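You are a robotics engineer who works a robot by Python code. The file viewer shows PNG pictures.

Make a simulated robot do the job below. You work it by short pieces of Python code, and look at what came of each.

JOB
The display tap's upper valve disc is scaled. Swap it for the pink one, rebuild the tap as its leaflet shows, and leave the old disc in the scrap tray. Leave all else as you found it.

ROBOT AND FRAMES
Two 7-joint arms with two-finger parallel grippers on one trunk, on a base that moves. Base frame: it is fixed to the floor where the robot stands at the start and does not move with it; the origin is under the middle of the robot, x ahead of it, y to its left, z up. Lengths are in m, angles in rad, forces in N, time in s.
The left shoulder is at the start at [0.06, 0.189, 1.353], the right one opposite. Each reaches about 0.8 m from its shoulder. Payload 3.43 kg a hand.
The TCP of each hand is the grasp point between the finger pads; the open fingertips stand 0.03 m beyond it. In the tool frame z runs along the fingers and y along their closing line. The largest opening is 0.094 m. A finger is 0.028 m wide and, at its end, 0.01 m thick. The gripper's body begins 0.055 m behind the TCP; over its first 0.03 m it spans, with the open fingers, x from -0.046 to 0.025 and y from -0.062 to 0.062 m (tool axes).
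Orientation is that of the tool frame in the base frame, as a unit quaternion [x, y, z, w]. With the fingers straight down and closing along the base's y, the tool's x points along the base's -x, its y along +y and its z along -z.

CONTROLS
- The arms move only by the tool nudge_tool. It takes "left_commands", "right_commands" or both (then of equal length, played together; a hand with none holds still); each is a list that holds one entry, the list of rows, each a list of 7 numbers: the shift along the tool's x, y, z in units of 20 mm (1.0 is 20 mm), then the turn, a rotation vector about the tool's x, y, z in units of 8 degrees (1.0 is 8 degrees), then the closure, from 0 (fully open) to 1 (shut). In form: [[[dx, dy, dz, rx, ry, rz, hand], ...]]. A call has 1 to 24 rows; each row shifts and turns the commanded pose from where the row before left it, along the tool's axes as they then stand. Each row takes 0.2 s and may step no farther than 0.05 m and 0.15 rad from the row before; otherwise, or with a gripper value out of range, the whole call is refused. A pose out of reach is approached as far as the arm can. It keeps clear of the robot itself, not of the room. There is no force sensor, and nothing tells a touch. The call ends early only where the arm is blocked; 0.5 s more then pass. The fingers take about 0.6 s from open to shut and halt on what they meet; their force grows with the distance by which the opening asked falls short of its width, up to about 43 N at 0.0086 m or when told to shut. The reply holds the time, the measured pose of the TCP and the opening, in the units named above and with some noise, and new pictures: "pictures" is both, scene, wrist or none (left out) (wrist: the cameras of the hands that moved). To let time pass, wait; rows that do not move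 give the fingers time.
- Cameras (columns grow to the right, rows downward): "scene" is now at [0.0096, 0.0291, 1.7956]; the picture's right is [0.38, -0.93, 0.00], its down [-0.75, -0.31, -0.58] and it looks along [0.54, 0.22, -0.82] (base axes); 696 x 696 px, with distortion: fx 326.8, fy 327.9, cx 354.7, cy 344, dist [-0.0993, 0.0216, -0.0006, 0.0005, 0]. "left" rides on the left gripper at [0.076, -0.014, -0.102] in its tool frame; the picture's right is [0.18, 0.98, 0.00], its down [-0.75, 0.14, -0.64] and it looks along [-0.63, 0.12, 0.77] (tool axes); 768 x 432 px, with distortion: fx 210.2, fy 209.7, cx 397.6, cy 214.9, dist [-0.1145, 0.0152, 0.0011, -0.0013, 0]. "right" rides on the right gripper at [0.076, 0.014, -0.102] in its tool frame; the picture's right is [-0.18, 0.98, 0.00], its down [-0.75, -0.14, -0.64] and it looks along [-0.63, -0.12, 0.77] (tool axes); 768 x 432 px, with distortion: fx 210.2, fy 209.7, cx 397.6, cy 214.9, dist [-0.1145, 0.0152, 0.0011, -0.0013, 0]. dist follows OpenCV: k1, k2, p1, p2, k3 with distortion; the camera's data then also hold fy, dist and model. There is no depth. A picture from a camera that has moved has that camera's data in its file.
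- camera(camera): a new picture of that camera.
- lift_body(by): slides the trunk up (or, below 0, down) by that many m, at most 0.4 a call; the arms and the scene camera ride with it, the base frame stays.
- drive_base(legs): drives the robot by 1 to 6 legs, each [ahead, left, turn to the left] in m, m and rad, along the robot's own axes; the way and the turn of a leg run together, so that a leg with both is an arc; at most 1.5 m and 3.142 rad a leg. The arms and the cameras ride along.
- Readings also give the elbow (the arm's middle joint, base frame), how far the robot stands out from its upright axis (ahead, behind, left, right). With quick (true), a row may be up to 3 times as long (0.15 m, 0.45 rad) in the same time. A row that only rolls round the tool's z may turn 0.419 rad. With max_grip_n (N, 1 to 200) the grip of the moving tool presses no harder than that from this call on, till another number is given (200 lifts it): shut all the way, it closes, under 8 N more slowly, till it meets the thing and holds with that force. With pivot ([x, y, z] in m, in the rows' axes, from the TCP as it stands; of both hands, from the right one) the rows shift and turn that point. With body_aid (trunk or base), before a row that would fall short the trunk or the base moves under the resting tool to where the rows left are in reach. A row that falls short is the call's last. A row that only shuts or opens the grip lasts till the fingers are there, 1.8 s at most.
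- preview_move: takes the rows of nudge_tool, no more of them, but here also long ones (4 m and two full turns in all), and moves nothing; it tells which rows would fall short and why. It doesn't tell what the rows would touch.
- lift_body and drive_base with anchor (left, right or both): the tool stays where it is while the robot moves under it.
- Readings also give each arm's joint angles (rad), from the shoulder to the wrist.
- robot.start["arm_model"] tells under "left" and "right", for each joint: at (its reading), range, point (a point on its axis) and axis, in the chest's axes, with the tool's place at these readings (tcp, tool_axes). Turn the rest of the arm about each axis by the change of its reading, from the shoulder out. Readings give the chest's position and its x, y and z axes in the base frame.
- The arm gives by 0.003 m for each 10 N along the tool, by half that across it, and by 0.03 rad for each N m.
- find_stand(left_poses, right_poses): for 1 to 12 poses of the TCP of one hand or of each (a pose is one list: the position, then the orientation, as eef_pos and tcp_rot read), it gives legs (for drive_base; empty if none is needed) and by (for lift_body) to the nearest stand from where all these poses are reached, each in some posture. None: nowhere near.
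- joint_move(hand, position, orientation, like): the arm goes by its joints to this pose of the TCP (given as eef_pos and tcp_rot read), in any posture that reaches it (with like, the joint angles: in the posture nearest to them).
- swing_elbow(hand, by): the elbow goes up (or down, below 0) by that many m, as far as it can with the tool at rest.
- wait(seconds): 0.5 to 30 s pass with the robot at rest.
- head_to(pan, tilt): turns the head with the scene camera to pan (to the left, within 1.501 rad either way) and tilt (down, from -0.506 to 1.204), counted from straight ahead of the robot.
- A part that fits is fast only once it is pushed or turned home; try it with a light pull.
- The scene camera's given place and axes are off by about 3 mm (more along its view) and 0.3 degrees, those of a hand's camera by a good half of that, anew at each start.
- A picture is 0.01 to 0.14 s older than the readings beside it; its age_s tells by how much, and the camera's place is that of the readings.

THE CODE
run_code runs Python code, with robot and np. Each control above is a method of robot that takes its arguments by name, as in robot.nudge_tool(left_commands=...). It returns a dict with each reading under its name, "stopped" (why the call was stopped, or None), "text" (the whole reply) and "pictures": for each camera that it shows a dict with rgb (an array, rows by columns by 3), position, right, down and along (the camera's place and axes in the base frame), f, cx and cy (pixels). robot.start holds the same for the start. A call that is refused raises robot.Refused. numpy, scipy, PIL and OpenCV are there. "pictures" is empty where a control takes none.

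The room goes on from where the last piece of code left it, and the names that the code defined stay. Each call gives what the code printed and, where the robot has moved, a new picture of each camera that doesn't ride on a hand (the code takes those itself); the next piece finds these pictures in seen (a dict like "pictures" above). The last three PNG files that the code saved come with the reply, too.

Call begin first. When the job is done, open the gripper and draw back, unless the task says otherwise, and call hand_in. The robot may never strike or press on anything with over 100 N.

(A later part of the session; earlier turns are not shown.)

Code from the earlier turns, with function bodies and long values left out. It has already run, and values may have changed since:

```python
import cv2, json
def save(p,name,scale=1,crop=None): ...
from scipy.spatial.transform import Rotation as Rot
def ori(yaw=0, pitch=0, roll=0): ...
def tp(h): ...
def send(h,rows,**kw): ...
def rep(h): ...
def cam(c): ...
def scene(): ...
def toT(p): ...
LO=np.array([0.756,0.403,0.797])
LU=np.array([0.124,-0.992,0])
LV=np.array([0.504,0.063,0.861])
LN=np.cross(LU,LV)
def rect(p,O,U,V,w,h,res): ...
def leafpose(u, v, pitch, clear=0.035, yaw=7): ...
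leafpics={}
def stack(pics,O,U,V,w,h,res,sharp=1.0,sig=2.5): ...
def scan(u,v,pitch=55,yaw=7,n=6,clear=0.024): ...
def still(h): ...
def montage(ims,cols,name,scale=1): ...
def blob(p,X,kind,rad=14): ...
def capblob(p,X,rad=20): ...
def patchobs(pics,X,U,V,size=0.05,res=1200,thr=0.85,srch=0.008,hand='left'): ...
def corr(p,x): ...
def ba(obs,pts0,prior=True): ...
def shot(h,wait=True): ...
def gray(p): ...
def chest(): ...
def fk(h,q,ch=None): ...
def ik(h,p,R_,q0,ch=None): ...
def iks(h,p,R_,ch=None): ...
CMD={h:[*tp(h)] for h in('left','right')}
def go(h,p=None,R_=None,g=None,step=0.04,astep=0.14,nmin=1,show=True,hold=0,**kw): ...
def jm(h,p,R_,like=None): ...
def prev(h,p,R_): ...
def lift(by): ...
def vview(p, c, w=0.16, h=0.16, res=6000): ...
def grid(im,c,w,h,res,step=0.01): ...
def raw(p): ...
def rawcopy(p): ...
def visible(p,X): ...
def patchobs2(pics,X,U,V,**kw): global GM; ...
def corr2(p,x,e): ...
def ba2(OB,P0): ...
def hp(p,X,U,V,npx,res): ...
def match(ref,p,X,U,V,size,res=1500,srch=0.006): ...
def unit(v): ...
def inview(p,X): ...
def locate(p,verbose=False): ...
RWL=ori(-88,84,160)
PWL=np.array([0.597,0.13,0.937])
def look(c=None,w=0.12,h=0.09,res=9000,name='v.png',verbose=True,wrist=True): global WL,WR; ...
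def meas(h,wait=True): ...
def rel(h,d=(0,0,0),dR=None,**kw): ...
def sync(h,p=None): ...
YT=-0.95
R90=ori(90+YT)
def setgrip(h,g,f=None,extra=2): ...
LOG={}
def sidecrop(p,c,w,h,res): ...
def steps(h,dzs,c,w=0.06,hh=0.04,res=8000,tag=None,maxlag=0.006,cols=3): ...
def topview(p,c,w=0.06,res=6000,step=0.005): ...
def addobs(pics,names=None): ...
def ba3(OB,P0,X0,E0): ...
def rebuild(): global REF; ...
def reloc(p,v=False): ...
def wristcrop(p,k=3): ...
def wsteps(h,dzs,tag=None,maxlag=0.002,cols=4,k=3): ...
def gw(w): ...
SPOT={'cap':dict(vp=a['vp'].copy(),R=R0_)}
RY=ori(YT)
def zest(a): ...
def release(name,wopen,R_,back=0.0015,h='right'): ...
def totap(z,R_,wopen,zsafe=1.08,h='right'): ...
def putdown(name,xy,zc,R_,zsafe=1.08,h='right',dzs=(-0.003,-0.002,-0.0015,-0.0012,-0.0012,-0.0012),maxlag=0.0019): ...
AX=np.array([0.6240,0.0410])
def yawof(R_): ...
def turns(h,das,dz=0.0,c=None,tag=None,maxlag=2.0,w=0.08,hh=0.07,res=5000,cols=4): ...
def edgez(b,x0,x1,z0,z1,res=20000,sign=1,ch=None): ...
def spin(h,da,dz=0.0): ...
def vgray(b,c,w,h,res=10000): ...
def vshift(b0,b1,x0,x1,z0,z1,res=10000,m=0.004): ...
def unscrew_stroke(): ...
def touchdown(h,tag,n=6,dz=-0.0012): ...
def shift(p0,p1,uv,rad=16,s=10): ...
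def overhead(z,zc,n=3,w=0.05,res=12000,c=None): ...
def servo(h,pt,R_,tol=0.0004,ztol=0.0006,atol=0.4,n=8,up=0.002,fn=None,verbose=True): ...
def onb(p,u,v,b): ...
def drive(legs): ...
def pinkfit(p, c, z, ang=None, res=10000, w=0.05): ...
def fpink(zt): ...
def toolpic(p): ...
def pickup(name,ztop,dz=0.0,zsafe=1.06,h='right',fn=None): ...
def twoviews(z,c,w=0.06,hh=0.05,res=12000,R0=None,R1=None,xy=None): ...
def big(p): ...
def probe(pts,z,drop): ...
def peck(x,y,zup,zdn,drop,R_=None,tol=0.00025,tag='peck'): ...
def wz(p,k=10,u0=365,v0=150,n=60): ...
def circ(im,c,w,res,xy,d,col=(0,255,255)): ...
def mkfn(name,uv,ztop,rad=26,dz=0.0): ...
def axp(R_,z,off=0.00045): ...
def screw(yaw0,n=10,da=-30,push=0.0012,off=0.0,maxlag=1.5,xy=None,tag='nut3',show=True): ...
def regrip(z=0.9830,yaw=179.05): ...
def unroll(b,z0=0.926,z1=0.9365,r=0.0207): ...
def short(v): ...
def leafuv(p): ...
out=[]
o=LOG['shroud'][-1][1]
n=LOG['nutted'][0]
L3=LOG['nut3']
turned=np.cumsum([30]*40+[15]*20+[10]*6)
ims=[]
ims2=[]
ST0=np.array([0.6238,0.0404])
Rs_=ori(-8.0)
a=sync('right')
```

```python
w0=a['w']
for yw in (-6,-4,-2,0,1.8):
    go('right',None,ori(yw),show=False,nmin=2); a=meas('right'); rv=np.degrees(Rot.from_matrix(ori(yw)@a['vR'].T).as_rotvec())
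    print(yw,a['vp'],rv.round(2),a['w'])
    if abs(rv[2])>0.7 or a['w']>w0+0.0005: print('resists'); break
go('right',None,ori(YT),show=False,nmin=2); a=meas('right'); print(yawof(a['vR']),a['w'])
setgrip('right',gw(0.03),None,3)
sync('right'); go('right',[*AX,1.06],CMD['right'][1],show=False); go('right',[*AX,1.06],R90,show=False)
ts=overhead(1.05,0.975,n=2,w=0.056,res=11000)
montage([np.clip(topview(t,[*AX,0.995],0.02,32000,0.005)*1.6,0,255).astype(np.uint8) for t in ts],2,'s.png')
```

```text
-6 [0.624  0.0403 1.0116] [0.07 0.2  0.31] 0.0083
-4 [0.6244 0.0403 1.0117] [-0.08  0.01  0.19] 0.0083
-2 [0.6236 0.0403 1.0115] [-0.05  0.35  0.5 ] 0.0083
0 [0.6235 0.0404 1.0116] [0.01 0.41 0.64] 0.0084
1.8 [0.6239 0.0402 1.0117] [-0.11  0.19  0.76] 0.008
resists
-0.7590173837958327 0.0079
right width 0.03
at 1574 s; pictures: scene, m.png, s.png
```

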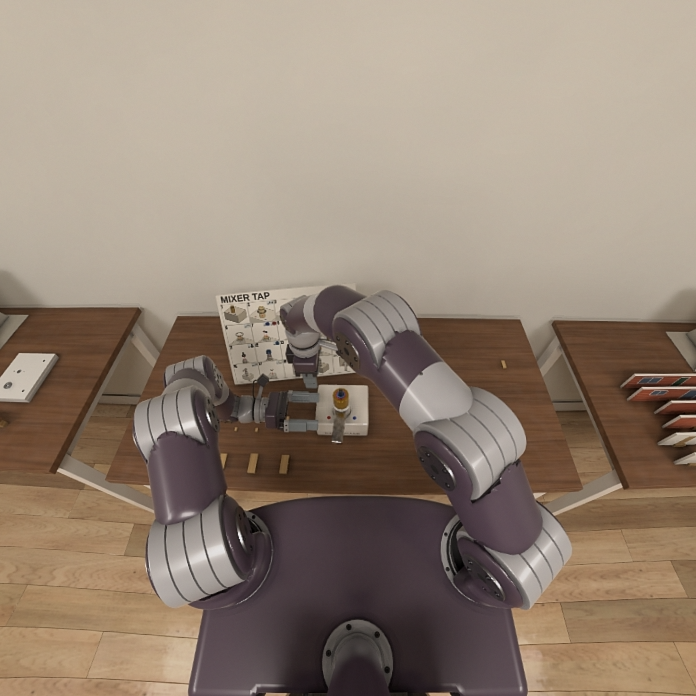

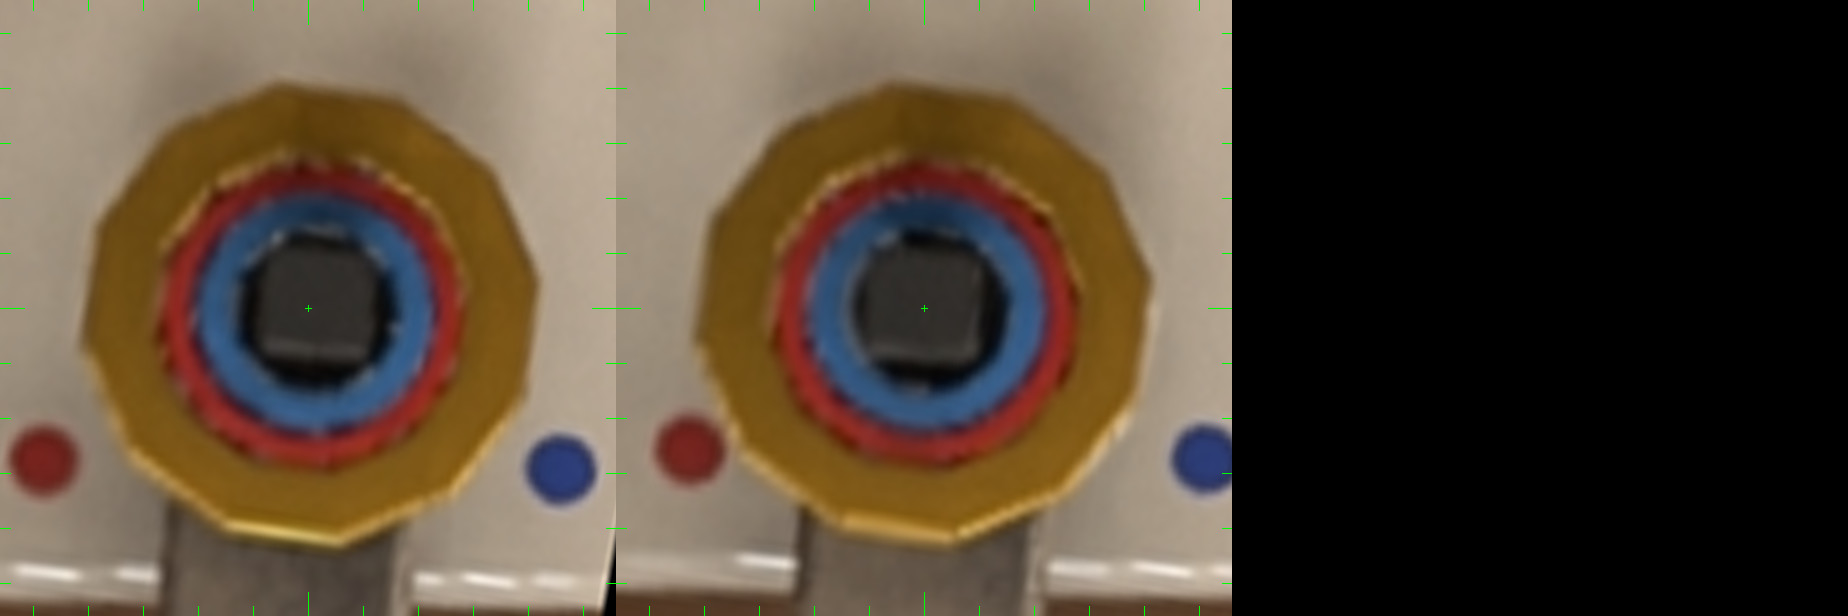

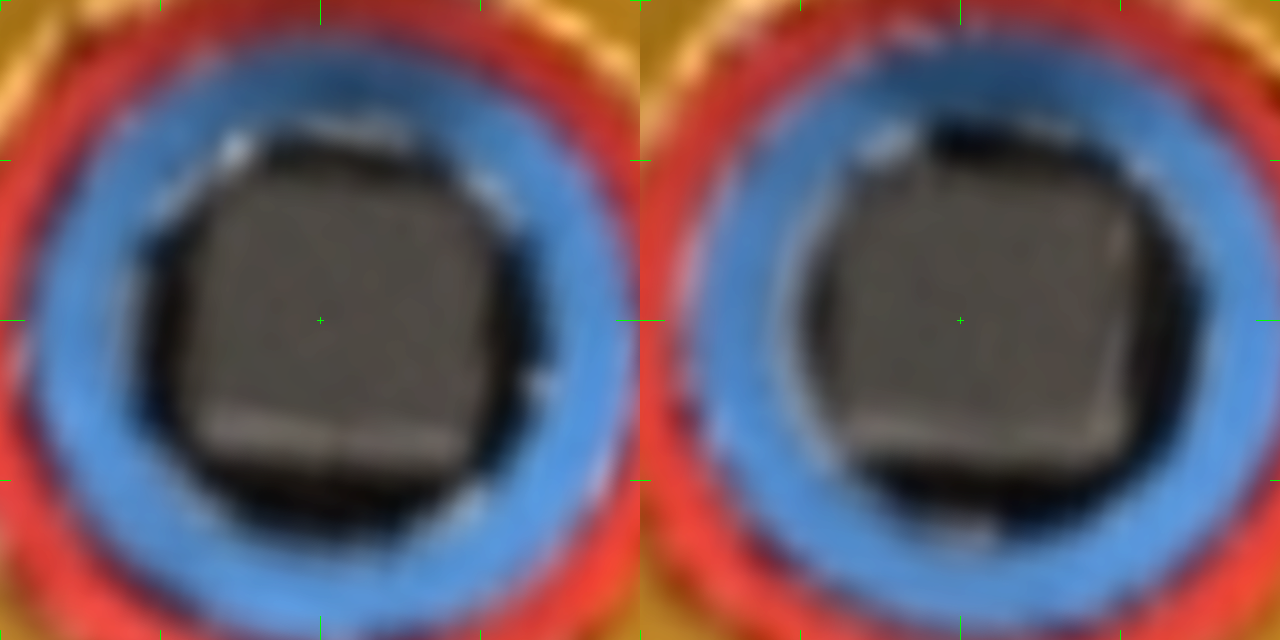

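```python
go('right',[0.61,0.07,1.06],R90,g=gw(0.056),show=False); go('right',[0.6241,0.0409,1.06],ori(21.5),show=False); sync('right'); go('right',[0.6241,0.0409,1.02],ori(21.5),show=False,nmin=3)
a=meas('right'); print(a['vp'],a['nf'])
go('right',[0.6241,0.0409,0.984],ori(21.5),show=False,nmin=4)
a=servo('right',[0.6241,0.0409,0.981],ori(21.5),tol=0.0005,ztol=0.001,atol=0.35,n=6,verbose=False)
setgrip('right',1.0,40,4); a=sync('right'); print(a['vp'],a['w'],yawof(a['vR']))
z=a['vp'][2]; LOG['loosen']=[]
for k in range(1,11):
    yw=21.5+15*k; go('right',[0.6241,0.0409,z+0.0015*15*k/360],ori(yw),show=False,astep=0.08,nmin=2)
    a=meas('right'); b=meas('left',False); LOG['loosen'].append((a,b)); rv=np.degrees(Rot.from_matrix(ori(yw)@a['vR'].T).as_rotvec())
    print(yw,a['vp'],rv.round(2),a['w'])
    if a['w']>0.0418: print('camming'); break
def angles(seq,name='m.png'):
    ims=[];ims2=[]
    for a,b in seq:
        im=topview(a,[0.57,0.041,0.925],0.12,1600,0.01); cv2.putText(im,'%.0f'%yawof(a['vR']),(5,25),0,0.7,(0,255,255),2); ims.append(im)
        im=topview(a,[*AX,0.995],0.016,12000,0.005); ims2.append(np.clip(im*2.0,0,255).astype(np.uint8))
    montage(ims+ims2,len(ims),name)
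angles(LOG['loosen'])
```

```text
[0.6238 0.0413 1.0205] 5
  servo 2 e [ 0.17 -0.45 -0.21] deg [ 0.14 -0.   -0.23] nf 4 OK
right width 0.041
[0.6242 0.0409 0.9809] 0.041 21.890888344960544
36.5 [0.6244 0.0407 0.9809] [-0.04 -0.01  0.24] 0.041
51.5 [0.6244 0.0409 0.9807] [-0.1   0.05  0.37] 0.041
66.5 [0.6244 0.041  0.9816] [-0.14 -0.08  0.38] 0.041
81.5 [0.6241 0.0411 0.981 ] [-0.22  0.05  0.21] 0.041
96.5 [0.6241 0.0409 0.9809] [-0.34  0.05  0.26] 0.041
111.5 [0.6242 0.0411 0.9817] [-0.19 -0.15  0.44] 0.041
126.5 [0.624  0.0409 0.9811] [-0.2  -0.11  0.29] 0.041
141.5 [0.6241 0.0411 0.9813] [-0.08 -0.13  0.27] 0.041
156.5 [0.6242 0.0413 0.9811] [-0.09 -0.29  0.41] 0.041
171.5 [0.6242 0.0413 0.9813] [ 0.   -0.2   0.44] 0.041
at 1602 s; pictures: scene, m.png
```

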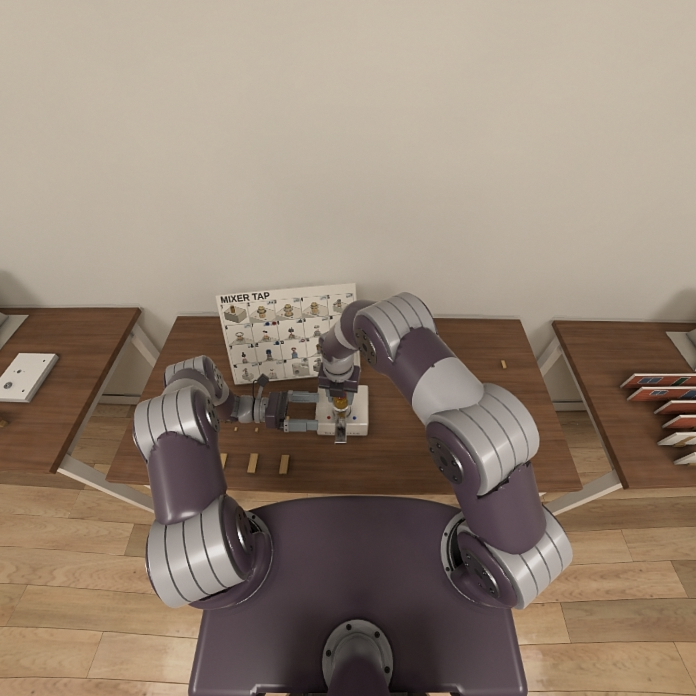

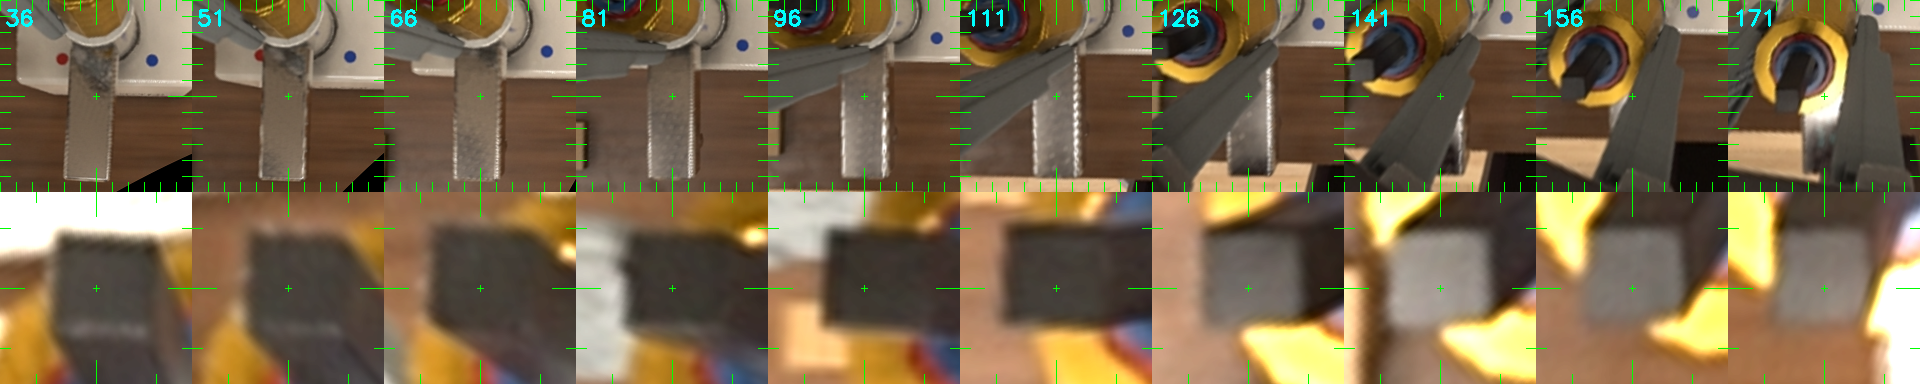

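```python
setgrip('right',gw(0.056),None,3)
sync('right'); go('right',[*AX,1.06],CMD['right'][1],show=False); go('right',[*AX,1.06],R90,show=False)
def topcheck():
    ts=overhead(1.05,0.975,n=2,w=0.056,res=11000)
    montage([topview(ts[0],[0.585,0.041,0.925],0.16,4000,0.01)]+[np.clip(topview(t,[*AX,0.995],0.02,32000,0.005)*1.6,0,255).astype(np.uint8) for t in ts],3,'m.png'); return ts
ts=topcheck()
o=LOG['shroud'][-1][1]; n=meas('left')
print('neck',vshift(o,n,-0.012,0.012,0.9755,0.981),'sleeve top R',vshift(o,n,0.014,0.023,0.972,0.980),'highlights',vshift(o,n,0.005,0.02,0.963,0.9725),'collar',vshift(o,n,-0.02,0.02,0.916,0.922))
```

```text
right width 0.0559
neck [-0.5   0.1   0.92] sleeve top R [-0.2   0.3   0.93] highlights [0.5  0.3  0.91] collar [-0.4  -0.5   0.88]
at 1610 s; pictures: scene, m.png
```

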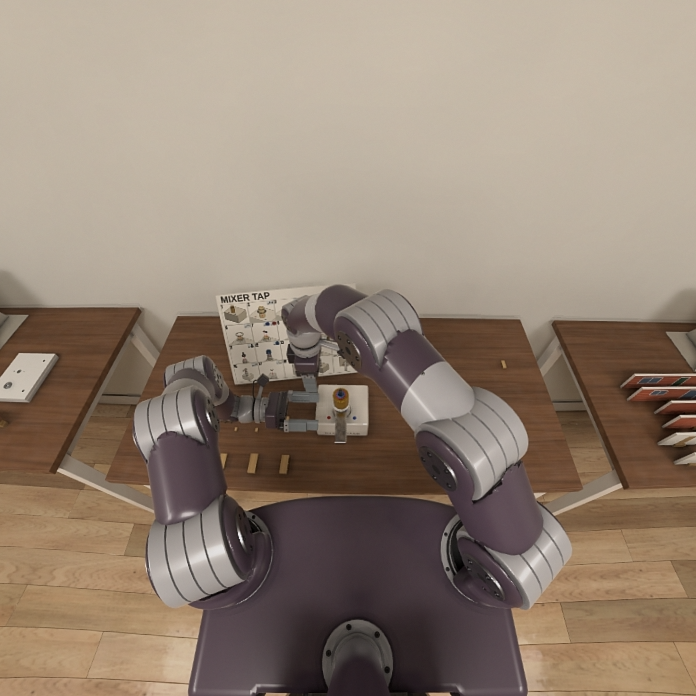

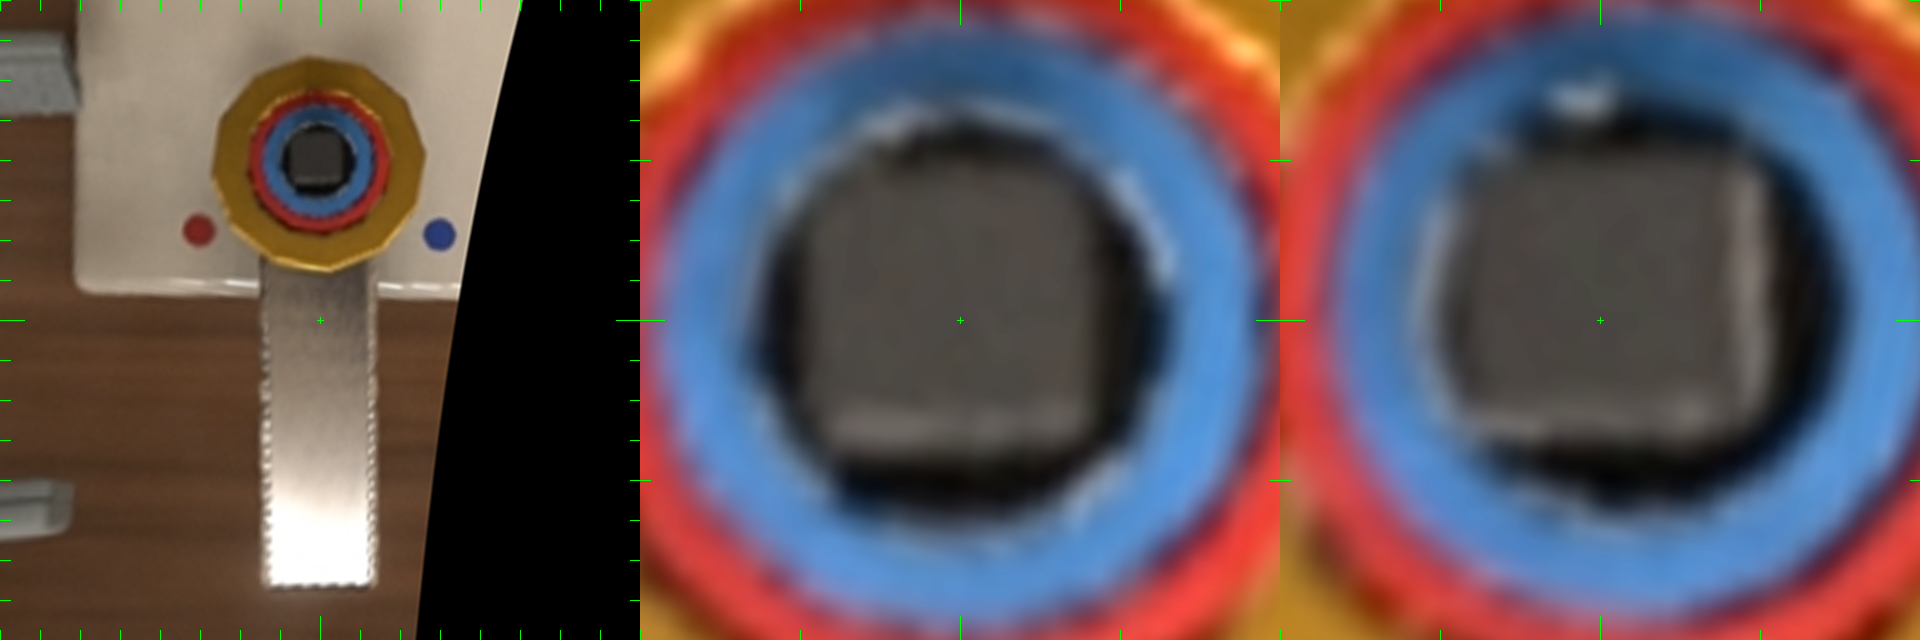

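```python
ST0=np.array([0.6243,0.0411]); Rs_=ori(0.0)
go('right',[0.61,0.08,1.06],R90,g=gw(0.03),show=False); go('right',[*ST0,1.06],Rs_,show=False); sync('right'); go('right',[*ST0,1.016],Rs_,show=False,nmin=3)
p=servo('right',[*ST0,1.0125],Rs_,tol=0.0005,ztol=0.0008,n=6,verbose=False)
setgrip('right',1.0,25,5); a=sync('right'); print(a['vp'],a['w'],yawof(a['vR'])); w0=a['w']
for yw in (2,4,5.5,7):
    go('right',None,ori(yw),show=False,nmin=2); a=meas('right'); rv=np.degrees(Rot.from_matrix(ori(yw)@a['vR'].T).as_rotvec())
    print(yw,a['vp'],rv.round(2),a['w'])
    if abs(rv[2])>0.7 or a['w']>w0+0.0005: print('resists'); break
setgrip('right',gw(0.03),None,3)
sync('right'); go('right',[*AX,1.06],CMD['right'][1],show=False); go('right',[*AX,1.06],R90,show=False)
ts=topcheck()
```

```text
servo 5 e [-0.58  0.37 -0.45] deg [0.03 0.04 0.14] nf 6 
right width 0.0079
[0.6251 0.0407 1.0125] 0.0079 -0.1416118768741762
2 [0.6249 0.0409 1.0126] [-0.2   0.16  0.18] 0.0079
4 [0.6254 0.0405 1.0126] [-0.19 -0.09  0.16] 0.0079
5.5 [0.6249 0.0407 1.0125] [-0.18  0.46  0.33] 0.0079
7 [0.6249 0.0408 1.0124] [-0.02  0.05 -0.02] 0.0079
right width 0.0301
at 1638 s; pictures: scene, m.png
```

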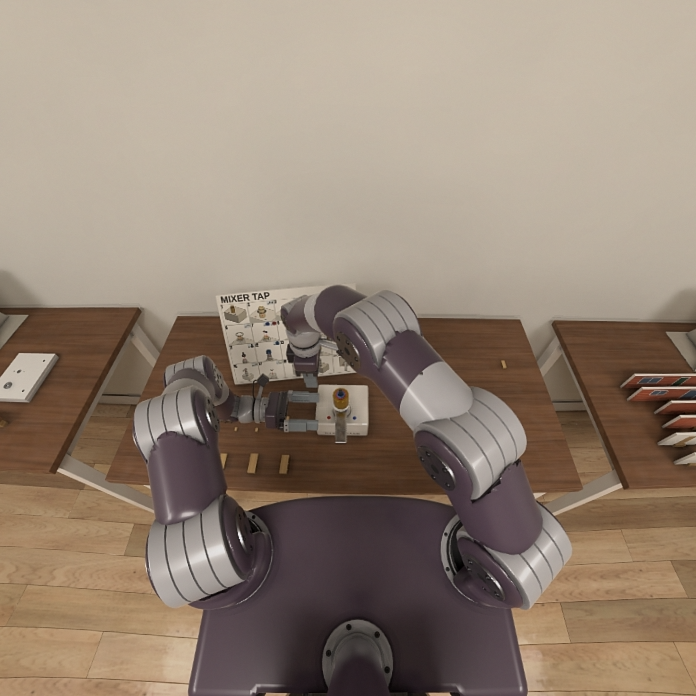

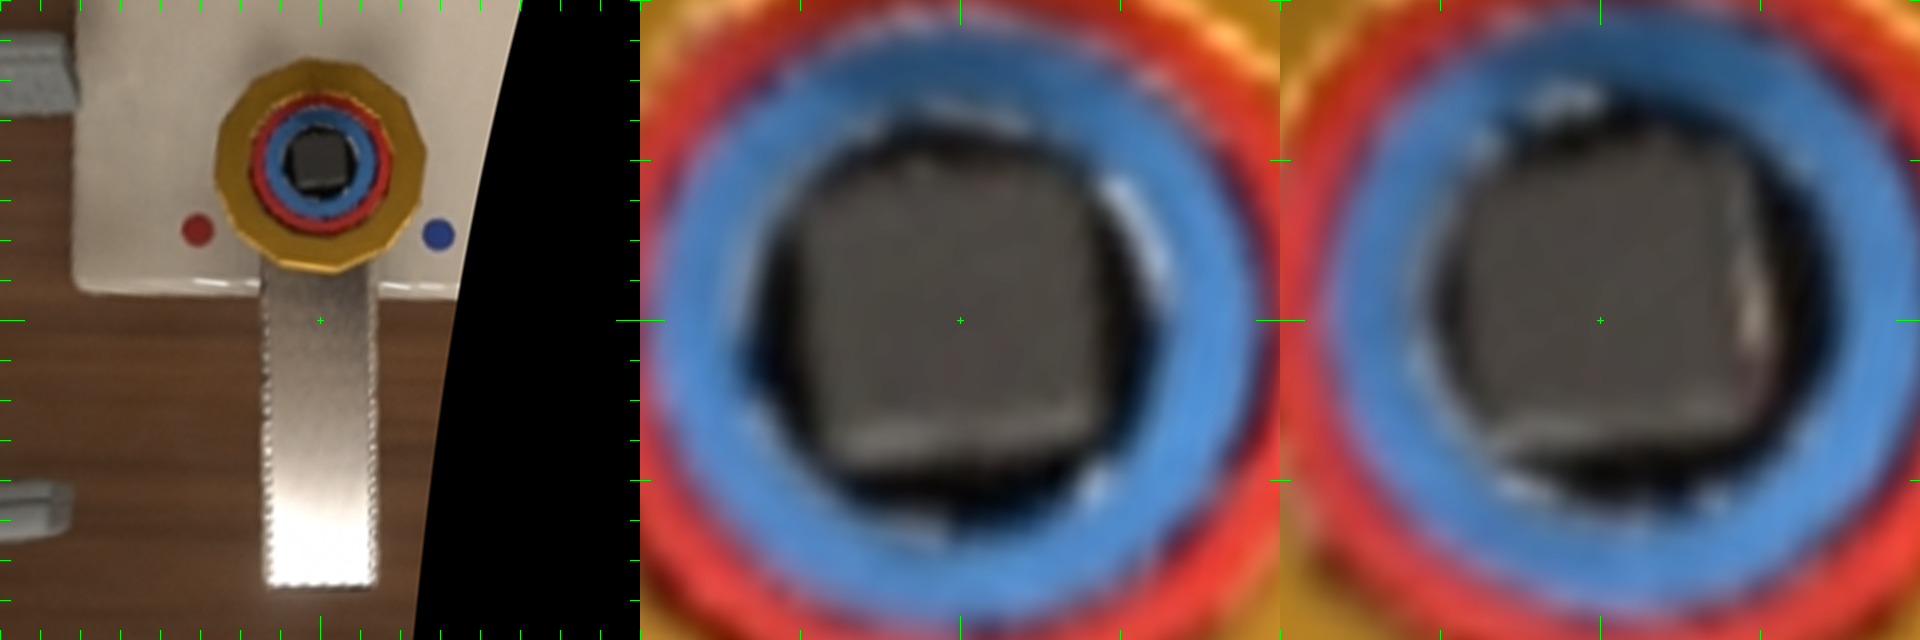

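```python
go('right',[0.61,0.07,1.06],R90,g=gw(0.056),show=False); go('right',[0.6241,0.0409,1.06],ori(171.5),show=False); sync('right'); go('right',[0.6241,0.0409,1.02],ori(171.5),show=False,nmin=3)
go('right',[0.6241,0.0409,0.984],ori(171.5),show=False,nmin=4)
a=servo('right',[0.6241,0.0409,0.981],ori(171.5),tol=0.0005,ztol=0.001,atol=0.35,n=6,verbose=False)
setgrip('right',1.0,30,4); a=sync('right'); print(a['vp'],a['w'],yawof(a['vR'])); w0=a['w']
z=a['vp'][2]; LOG['tight']=[]
for k in range(1,10):
    yw=171.5-15*k; go('right',[0.6241,0.0409,z-0.0015*15*k/360],ori(yw),show=False,astep=0.08,nmin=2)
    a=meas('right'); b=meas('left',False); LOG['tight'].append((a,b)); rv=np.degrees(Rot.from_matrix(ori(yw)@a['vR'].T).as_rotvec())
    print(yw,a['vp'],rv.round(2),a['w'])
    if a['w']>w0+0.0006: print('camming'); break
angles(LOG['tight'])
```

```text
servo 3 e [-0.11 -0.18  0.29] deg [-0.04  0.1  -0.12] nf 5 OK
right width 0.0412
[0.624  0.0414 0.9809] 0.0412 171.63757461090435
156.5 [0.6243 0.0409 0.9809] [-0.1  -0.01  0.29] 0.0412
141.5 [0.6244 0.0409 0.9809] [-0.01 -0.01  0.03] 0.0407
126.5 [0.6243 0.0407 0.9809] [-0.12 -0.1   0.15] 0.0407
111.5 [0.6241 0.0407 0.9807] [-0.06 -0.01  0.19] 0.0407
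96.5 [0.6242 0.0406 0.9807] [-0.07  0.01  0.17] 0.0407
81.5 [0.624  0.0405 0.9806] [-0.16  0.05  0.19] 0.0407
66.5 [0.6241 0.0404 0.9807] [-0.09  0.03  0.03] 0.0407
51.5 [0.6241 0.0404 0.9807] [ 0.08 -0.01 -0.19] 0.041
36.5 [0.6237 0.0404 0.9816] [ 0.19 -0.04 -0.27] 0.041
at 1665 s; pictures: scene, m.png
```

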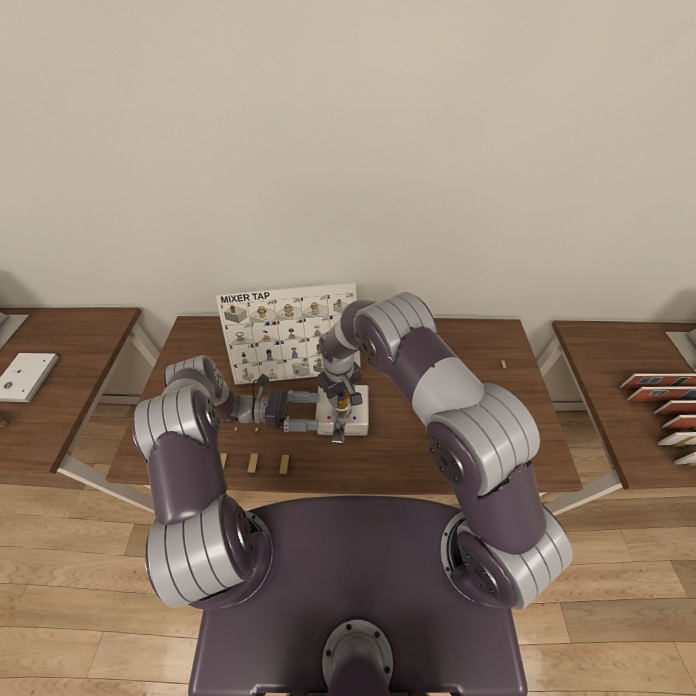

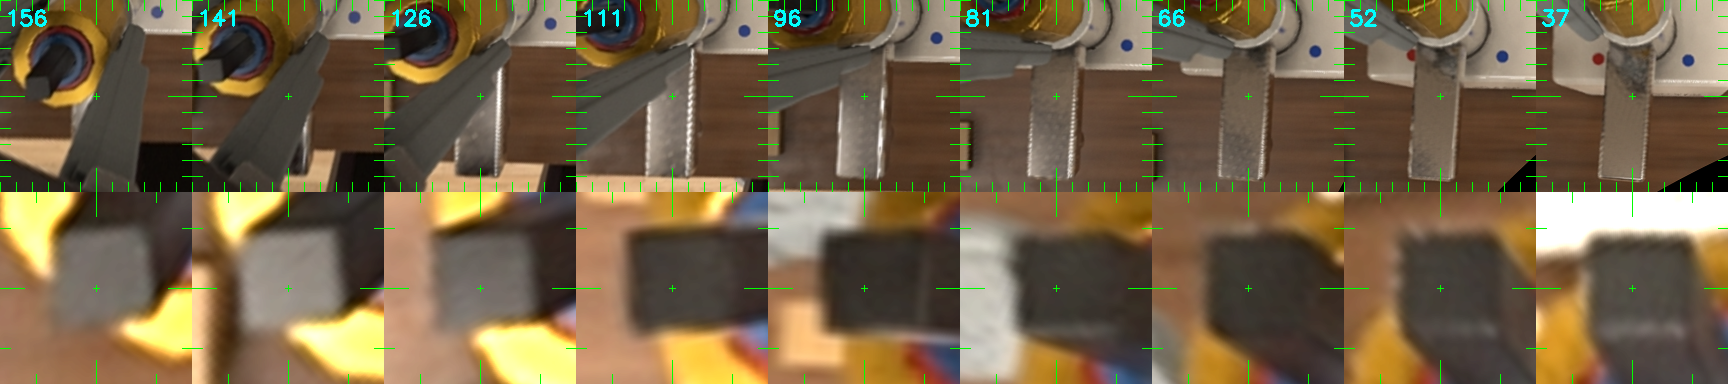

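```python
setgrip('right',gw(0.056),None,3)
sync('right'); go('right',[*AX,1.06],CMD['right'][1],show=False); go('right',[*AX,1.06],R90,show=False)
ts=topcheck()
n=meas('left')
print('neck',vshift(o,n,-0.012,0.012,0.9755,0.981),'sleeve top R',vshift(o,n,0.014,0.023,0.972,0.980),'highlights',vshift(o,n,0.005,0.02,0.963,0.9725),'collar',vshift(o,n,-0.02,0.02,0.916,0.922))
save(sidecrop(n,[0.57,0.041,0.92],0.16,0.1,6000),'s.png')
```

```text
right width 0.0562
neck [-0.3  -0.1   0.93] sleeve top R [-0.3  -0.4   0.92] highlights [-0.5  -0.3   0.94] collar [-0.7   0.    0.93]
at 1672 s; pictures: scene, m.png, s.png
```

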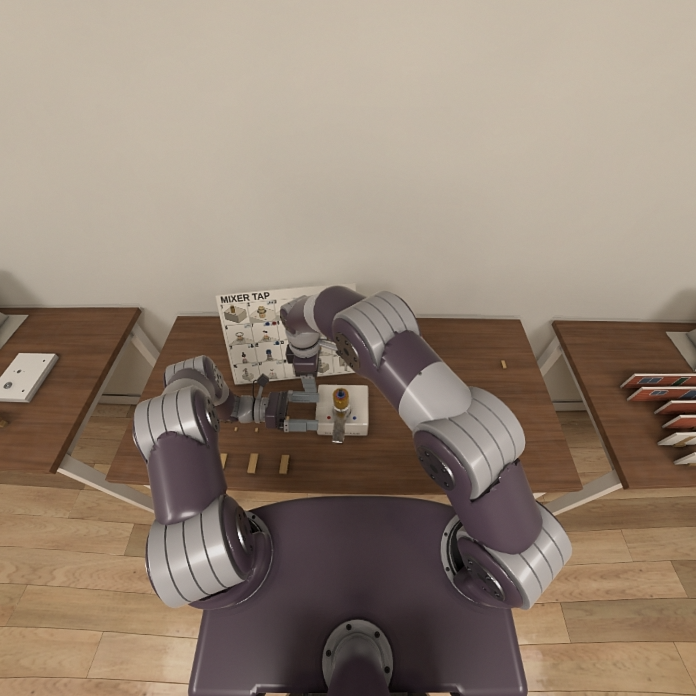

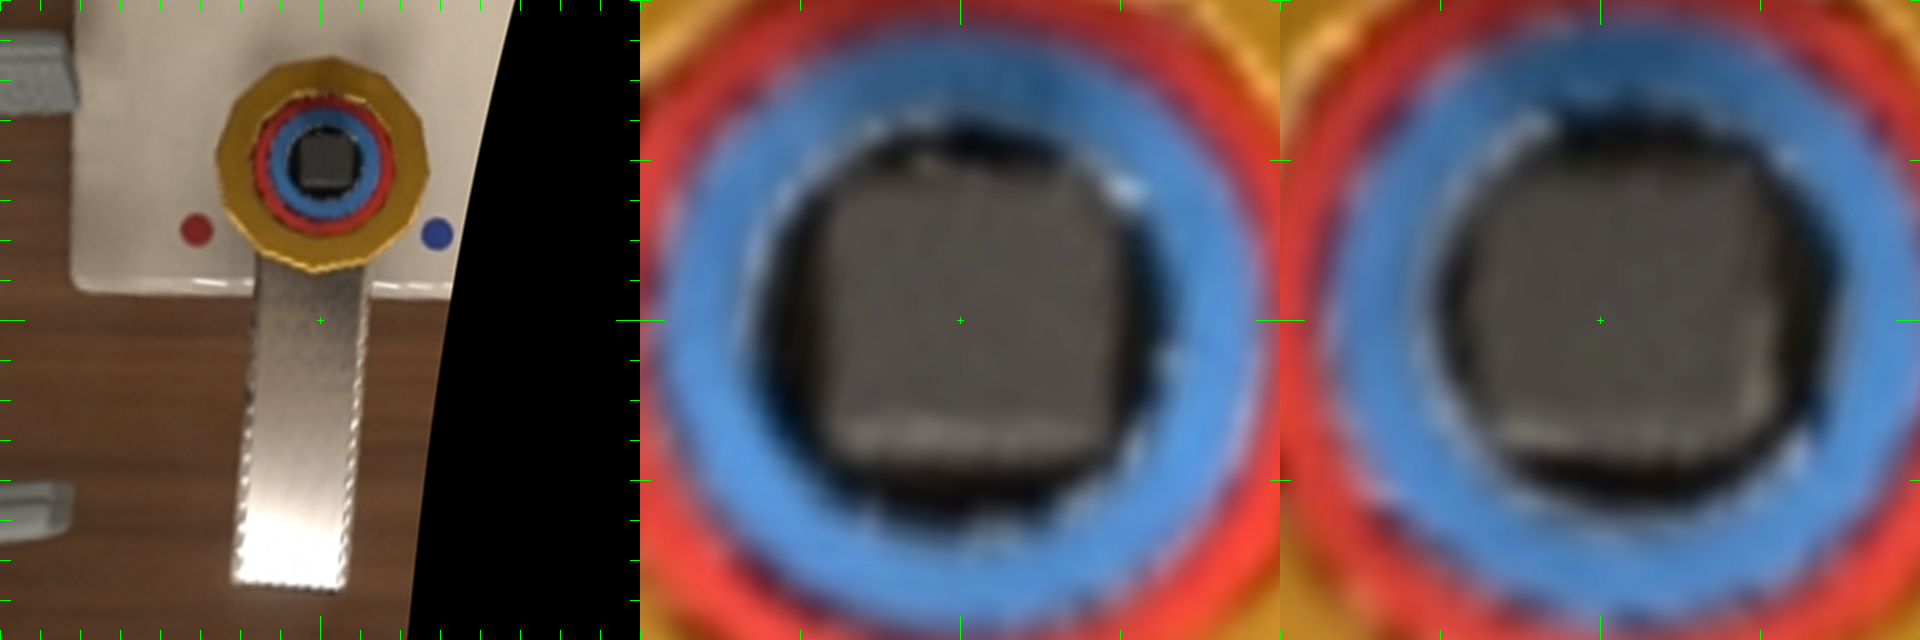

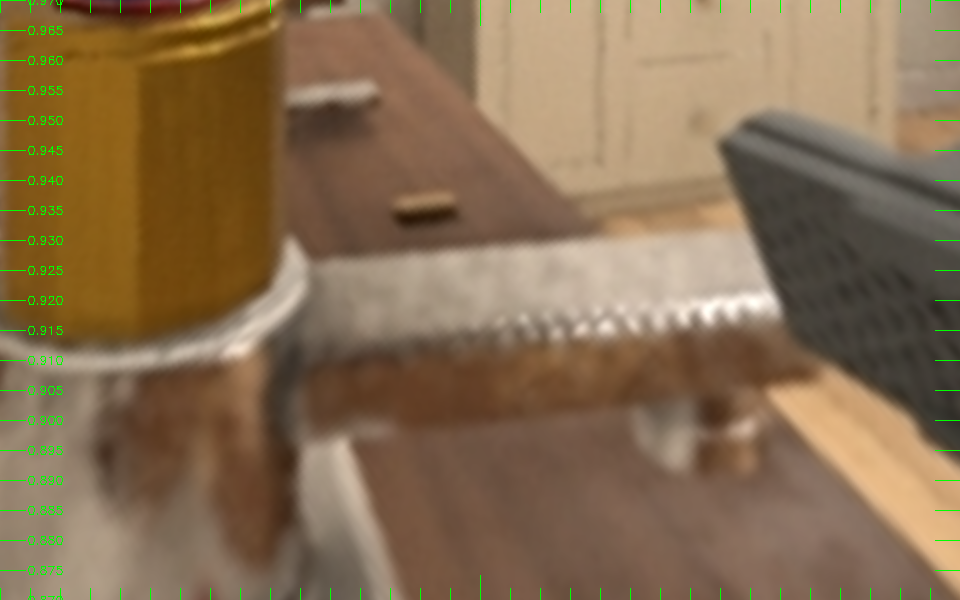

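```python
go('left',PWL+[0,0.02,0],RWL,show=False)
go('right',[0.58,0.06,1.06],R90,g=gw(0.042),show=False); go('right',[0.540,0.0475,1.06],RY,show=False); sync('right'); go('right',[0.540,0.0475,0.975],RY,show=False,nmin=3)
a=servo('right',[0.540,0.0475,0.968],RY,tol=0.001,ztol=0.002,n=4,verbose=False)
go('right',[0.540,0.0475,0.945],RY,show=False,nmin=4); a=meas('right'); print(a['vp'],a['nf'])
ims=[topview(a,[0.57,0.041,0.925],0.12,3500,0.01)]
for y in (0.042,0.039,0.0365):
    go('right',[0.540,y,0.945],RY,show=False,nmin=3); a=meas('right'); print(y,a['vp'],a['w'],a['nf']); ims.append(topview(a,[0.57,0.041,0.925],0.12,3500,0.01))
    if abs(a['vp'][1]-y)>0.0018: print('resists'); break
montage(ims,4,'m.png')
```

```text
right at [0.5823 0.0628 1.0582] err mm [ 2.3  2.8 -1.8] deg [-0.16  0.02  0.02] w 0.0423
  servo 1 e [-0.54 -0.34 -0.38] deg [-0.21  0.06 -0.06] nf 6 OK
[0.5407 0.0477 0.9449] 7
0.042 [0.5408 0.0428 0.9443] 0.0423 7
0.039 [0.5396 0.0395 0.944 ] 0.0423 8
0.0365 [0.5395 0.0376 0.9444] 0.0423 8
at 1686 s; pictures: scene, m.png
```

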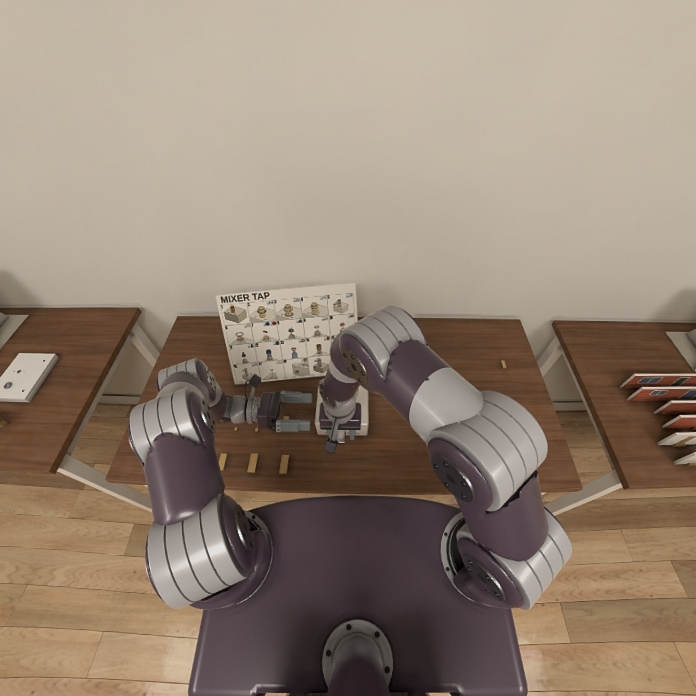

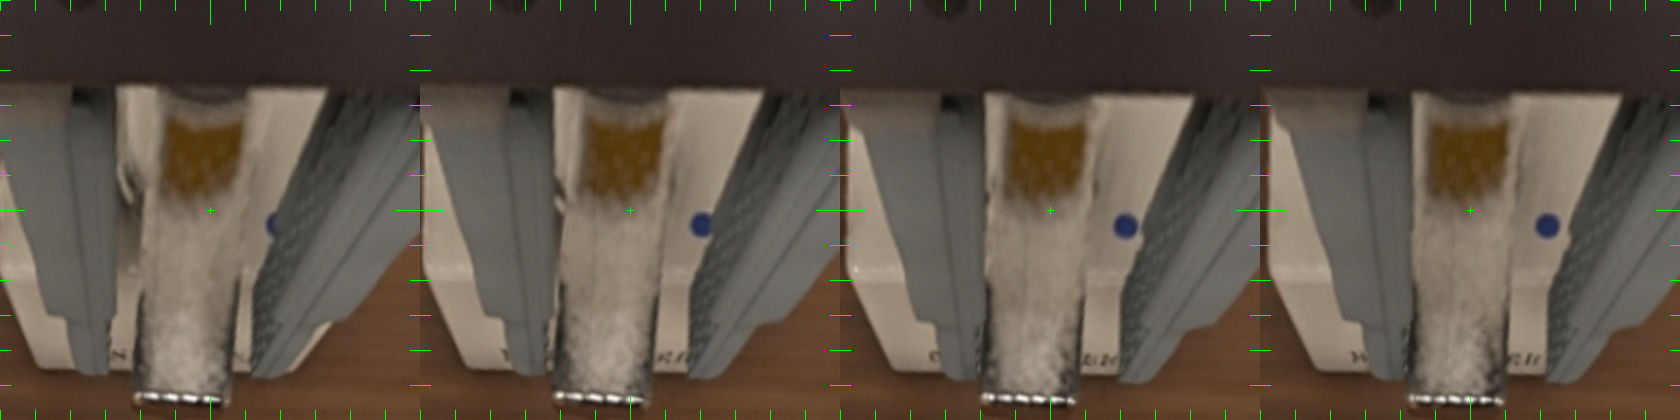

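```python
go('right',[0.540,0.0344,0.945],RY,show=False,nmin=3); a=meas('right'); print(a['vp'])
go('right',[0.540,0.0415,0.945],RY,show=False,nmin=3); a=meas('right')
i1=topview(a,[0.57,0.041,0.925],0.12,5333,0.01)
go('right',[0.540,0.0415,1.06],RY,show=False); go('right',[0.60,0.06,1.06],R90,show=False)
go('left',PWL,RWL,show=False)
ts=topcheck(); save(i1,'s.png')
```

```text
[0.5402 0.0358 0.9438]
at 1696 s; pictures: scene, m.png, s.png
```

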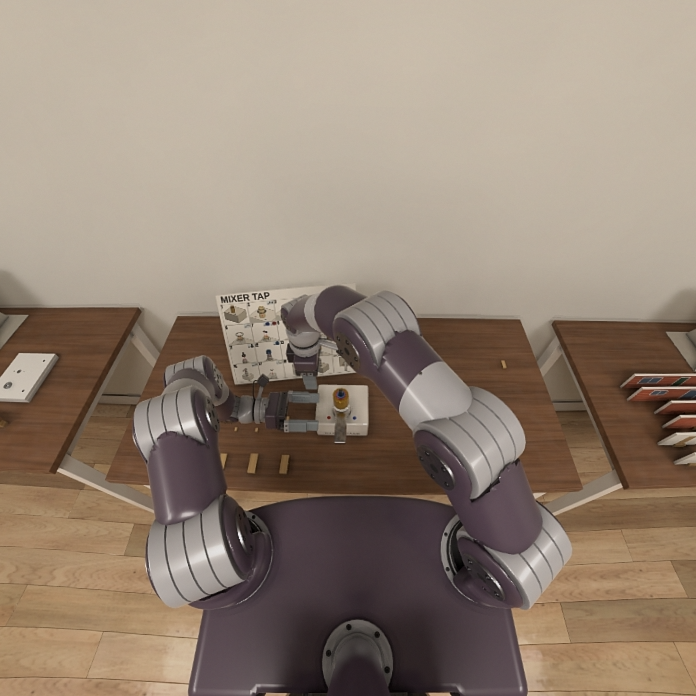

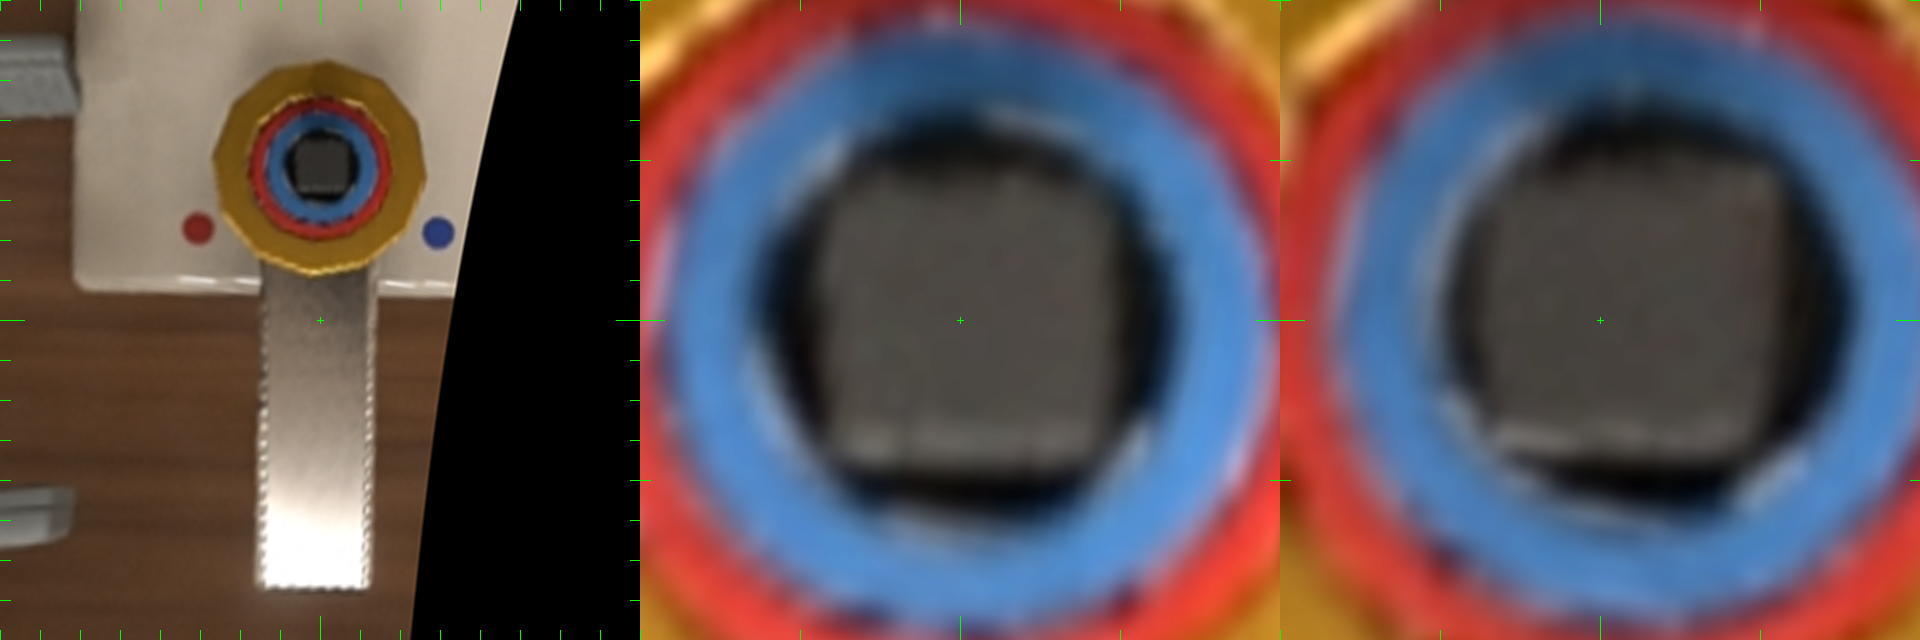

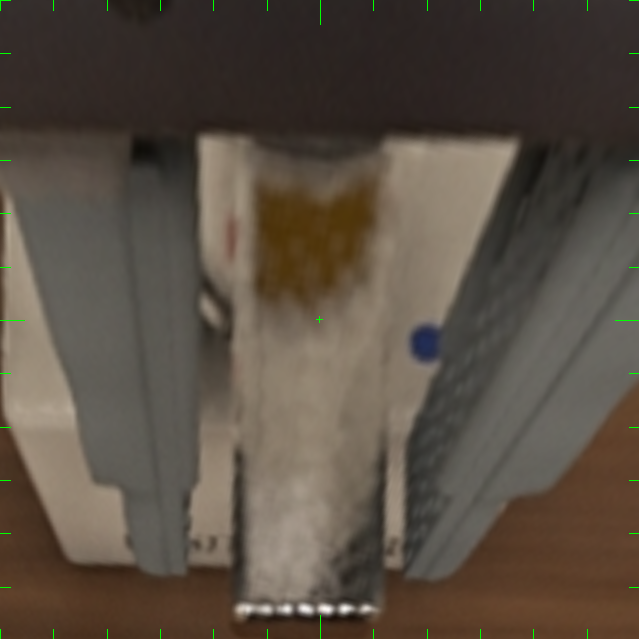

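```python
p=pickup('shroud',0.849,fn=mkfn('shroud',(395,201),0.8487,rad=30))
```

```text
servo 0 e [ 1.1   0.43 -0.49] deg [-0.23 -0.04 -0.01] nf 6 OK
   shift [ 2.62 -3.35  0.96]
  servo 0 e [-0.2   1.75 -2.87] deg [-0.2  -0.1  -0.07] nf 3 
   shift [ 0.46 -0.89  0.98]
  servo 1 e [-0.37  0.38 -0.36] deg [-0.23 -0.12 -0.07] nf 3 OK
at 1707 s; pictures: scene, m.png
```

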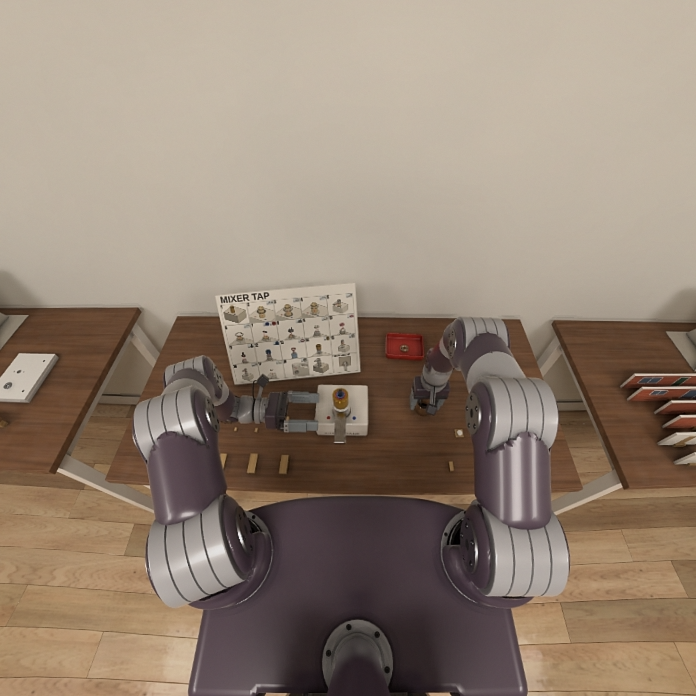

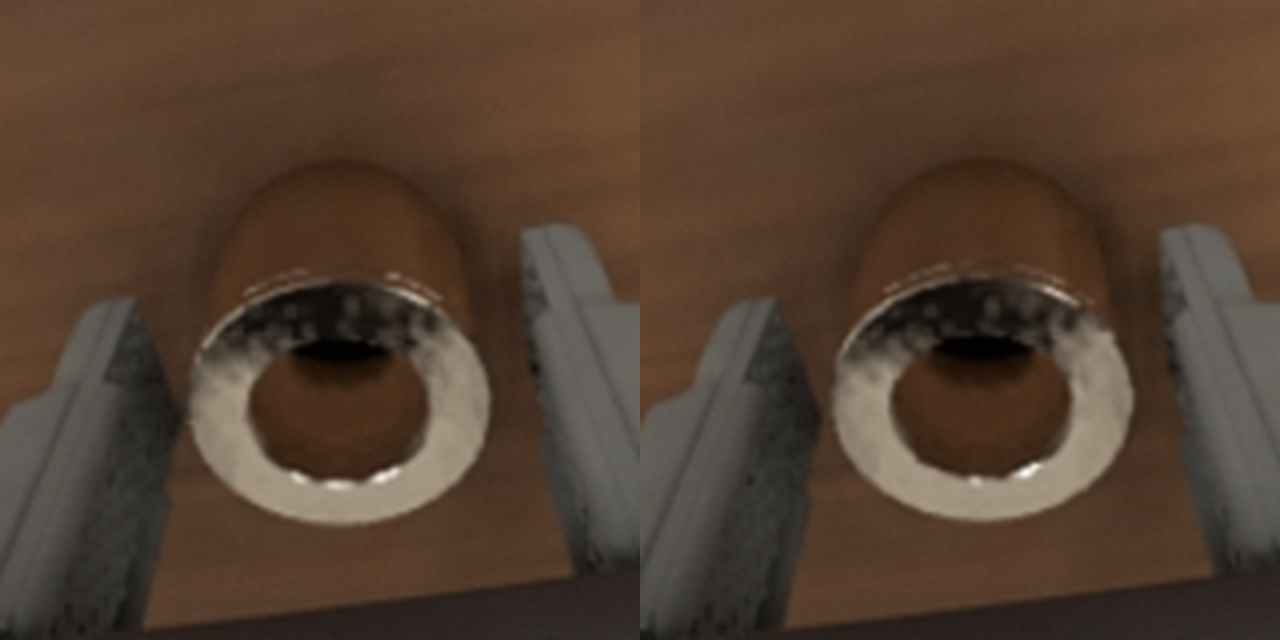

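```python
setgrip('right',1.0,30,5)
a=meas('right'); print(a['vp'],a['w'])
rel('right',(0,0,0.01),nmin=3); a2=meas('right'); print(a2['vp'],a2['w'], shift(SPOT['shroud']['pics'][0],a2,np.array((394,201)),26))
for a,b in LOG['shroud']: print(a['vp'],a['w'],round(yawof(a['vR']),1))
if abs(a2['w']-0.0472)<0.0015:
    totap(1.062,RY,None,zsafe=1.09)
    a=twoviews(1.056,0.992,0.06,0.05,12000)
```

```text
right width 0.0475
[ 0.6691 -0.2104  0.8534] 0.0475
[ 0.669  -0.2103  0.8623] 0.0475 [ 0.0124 -0.0854  0.9728]
[0.6244 0.0409 0.9851] 0.0472 89.0
[0.6243 0.0407 0.9861] 0.0472 89.0
[0.6245 0.0407 0.9888] 0.0472 89.1
[0.6247 0.0406 0.9924] 0.0472 89.1
[0.6237 0.0411 1.0042] 0.0472 89.0
[0.6235 0.041  1.0208] 0.0472 89.0
[0.623  0.0403 1.0367] 0.0472 89.0
[0.6234 0.0406 1.0546] 0.0472 89.0
vp [0.6236 0.0416 1.0555] tilt [-0.13 -0.16 -0.05] 6
vp [0.6242 0.0412 1.0563] tilt [ 0.29 -0.08  0.2 ] 9
at 1724 s; pictures: scene, m.png
```

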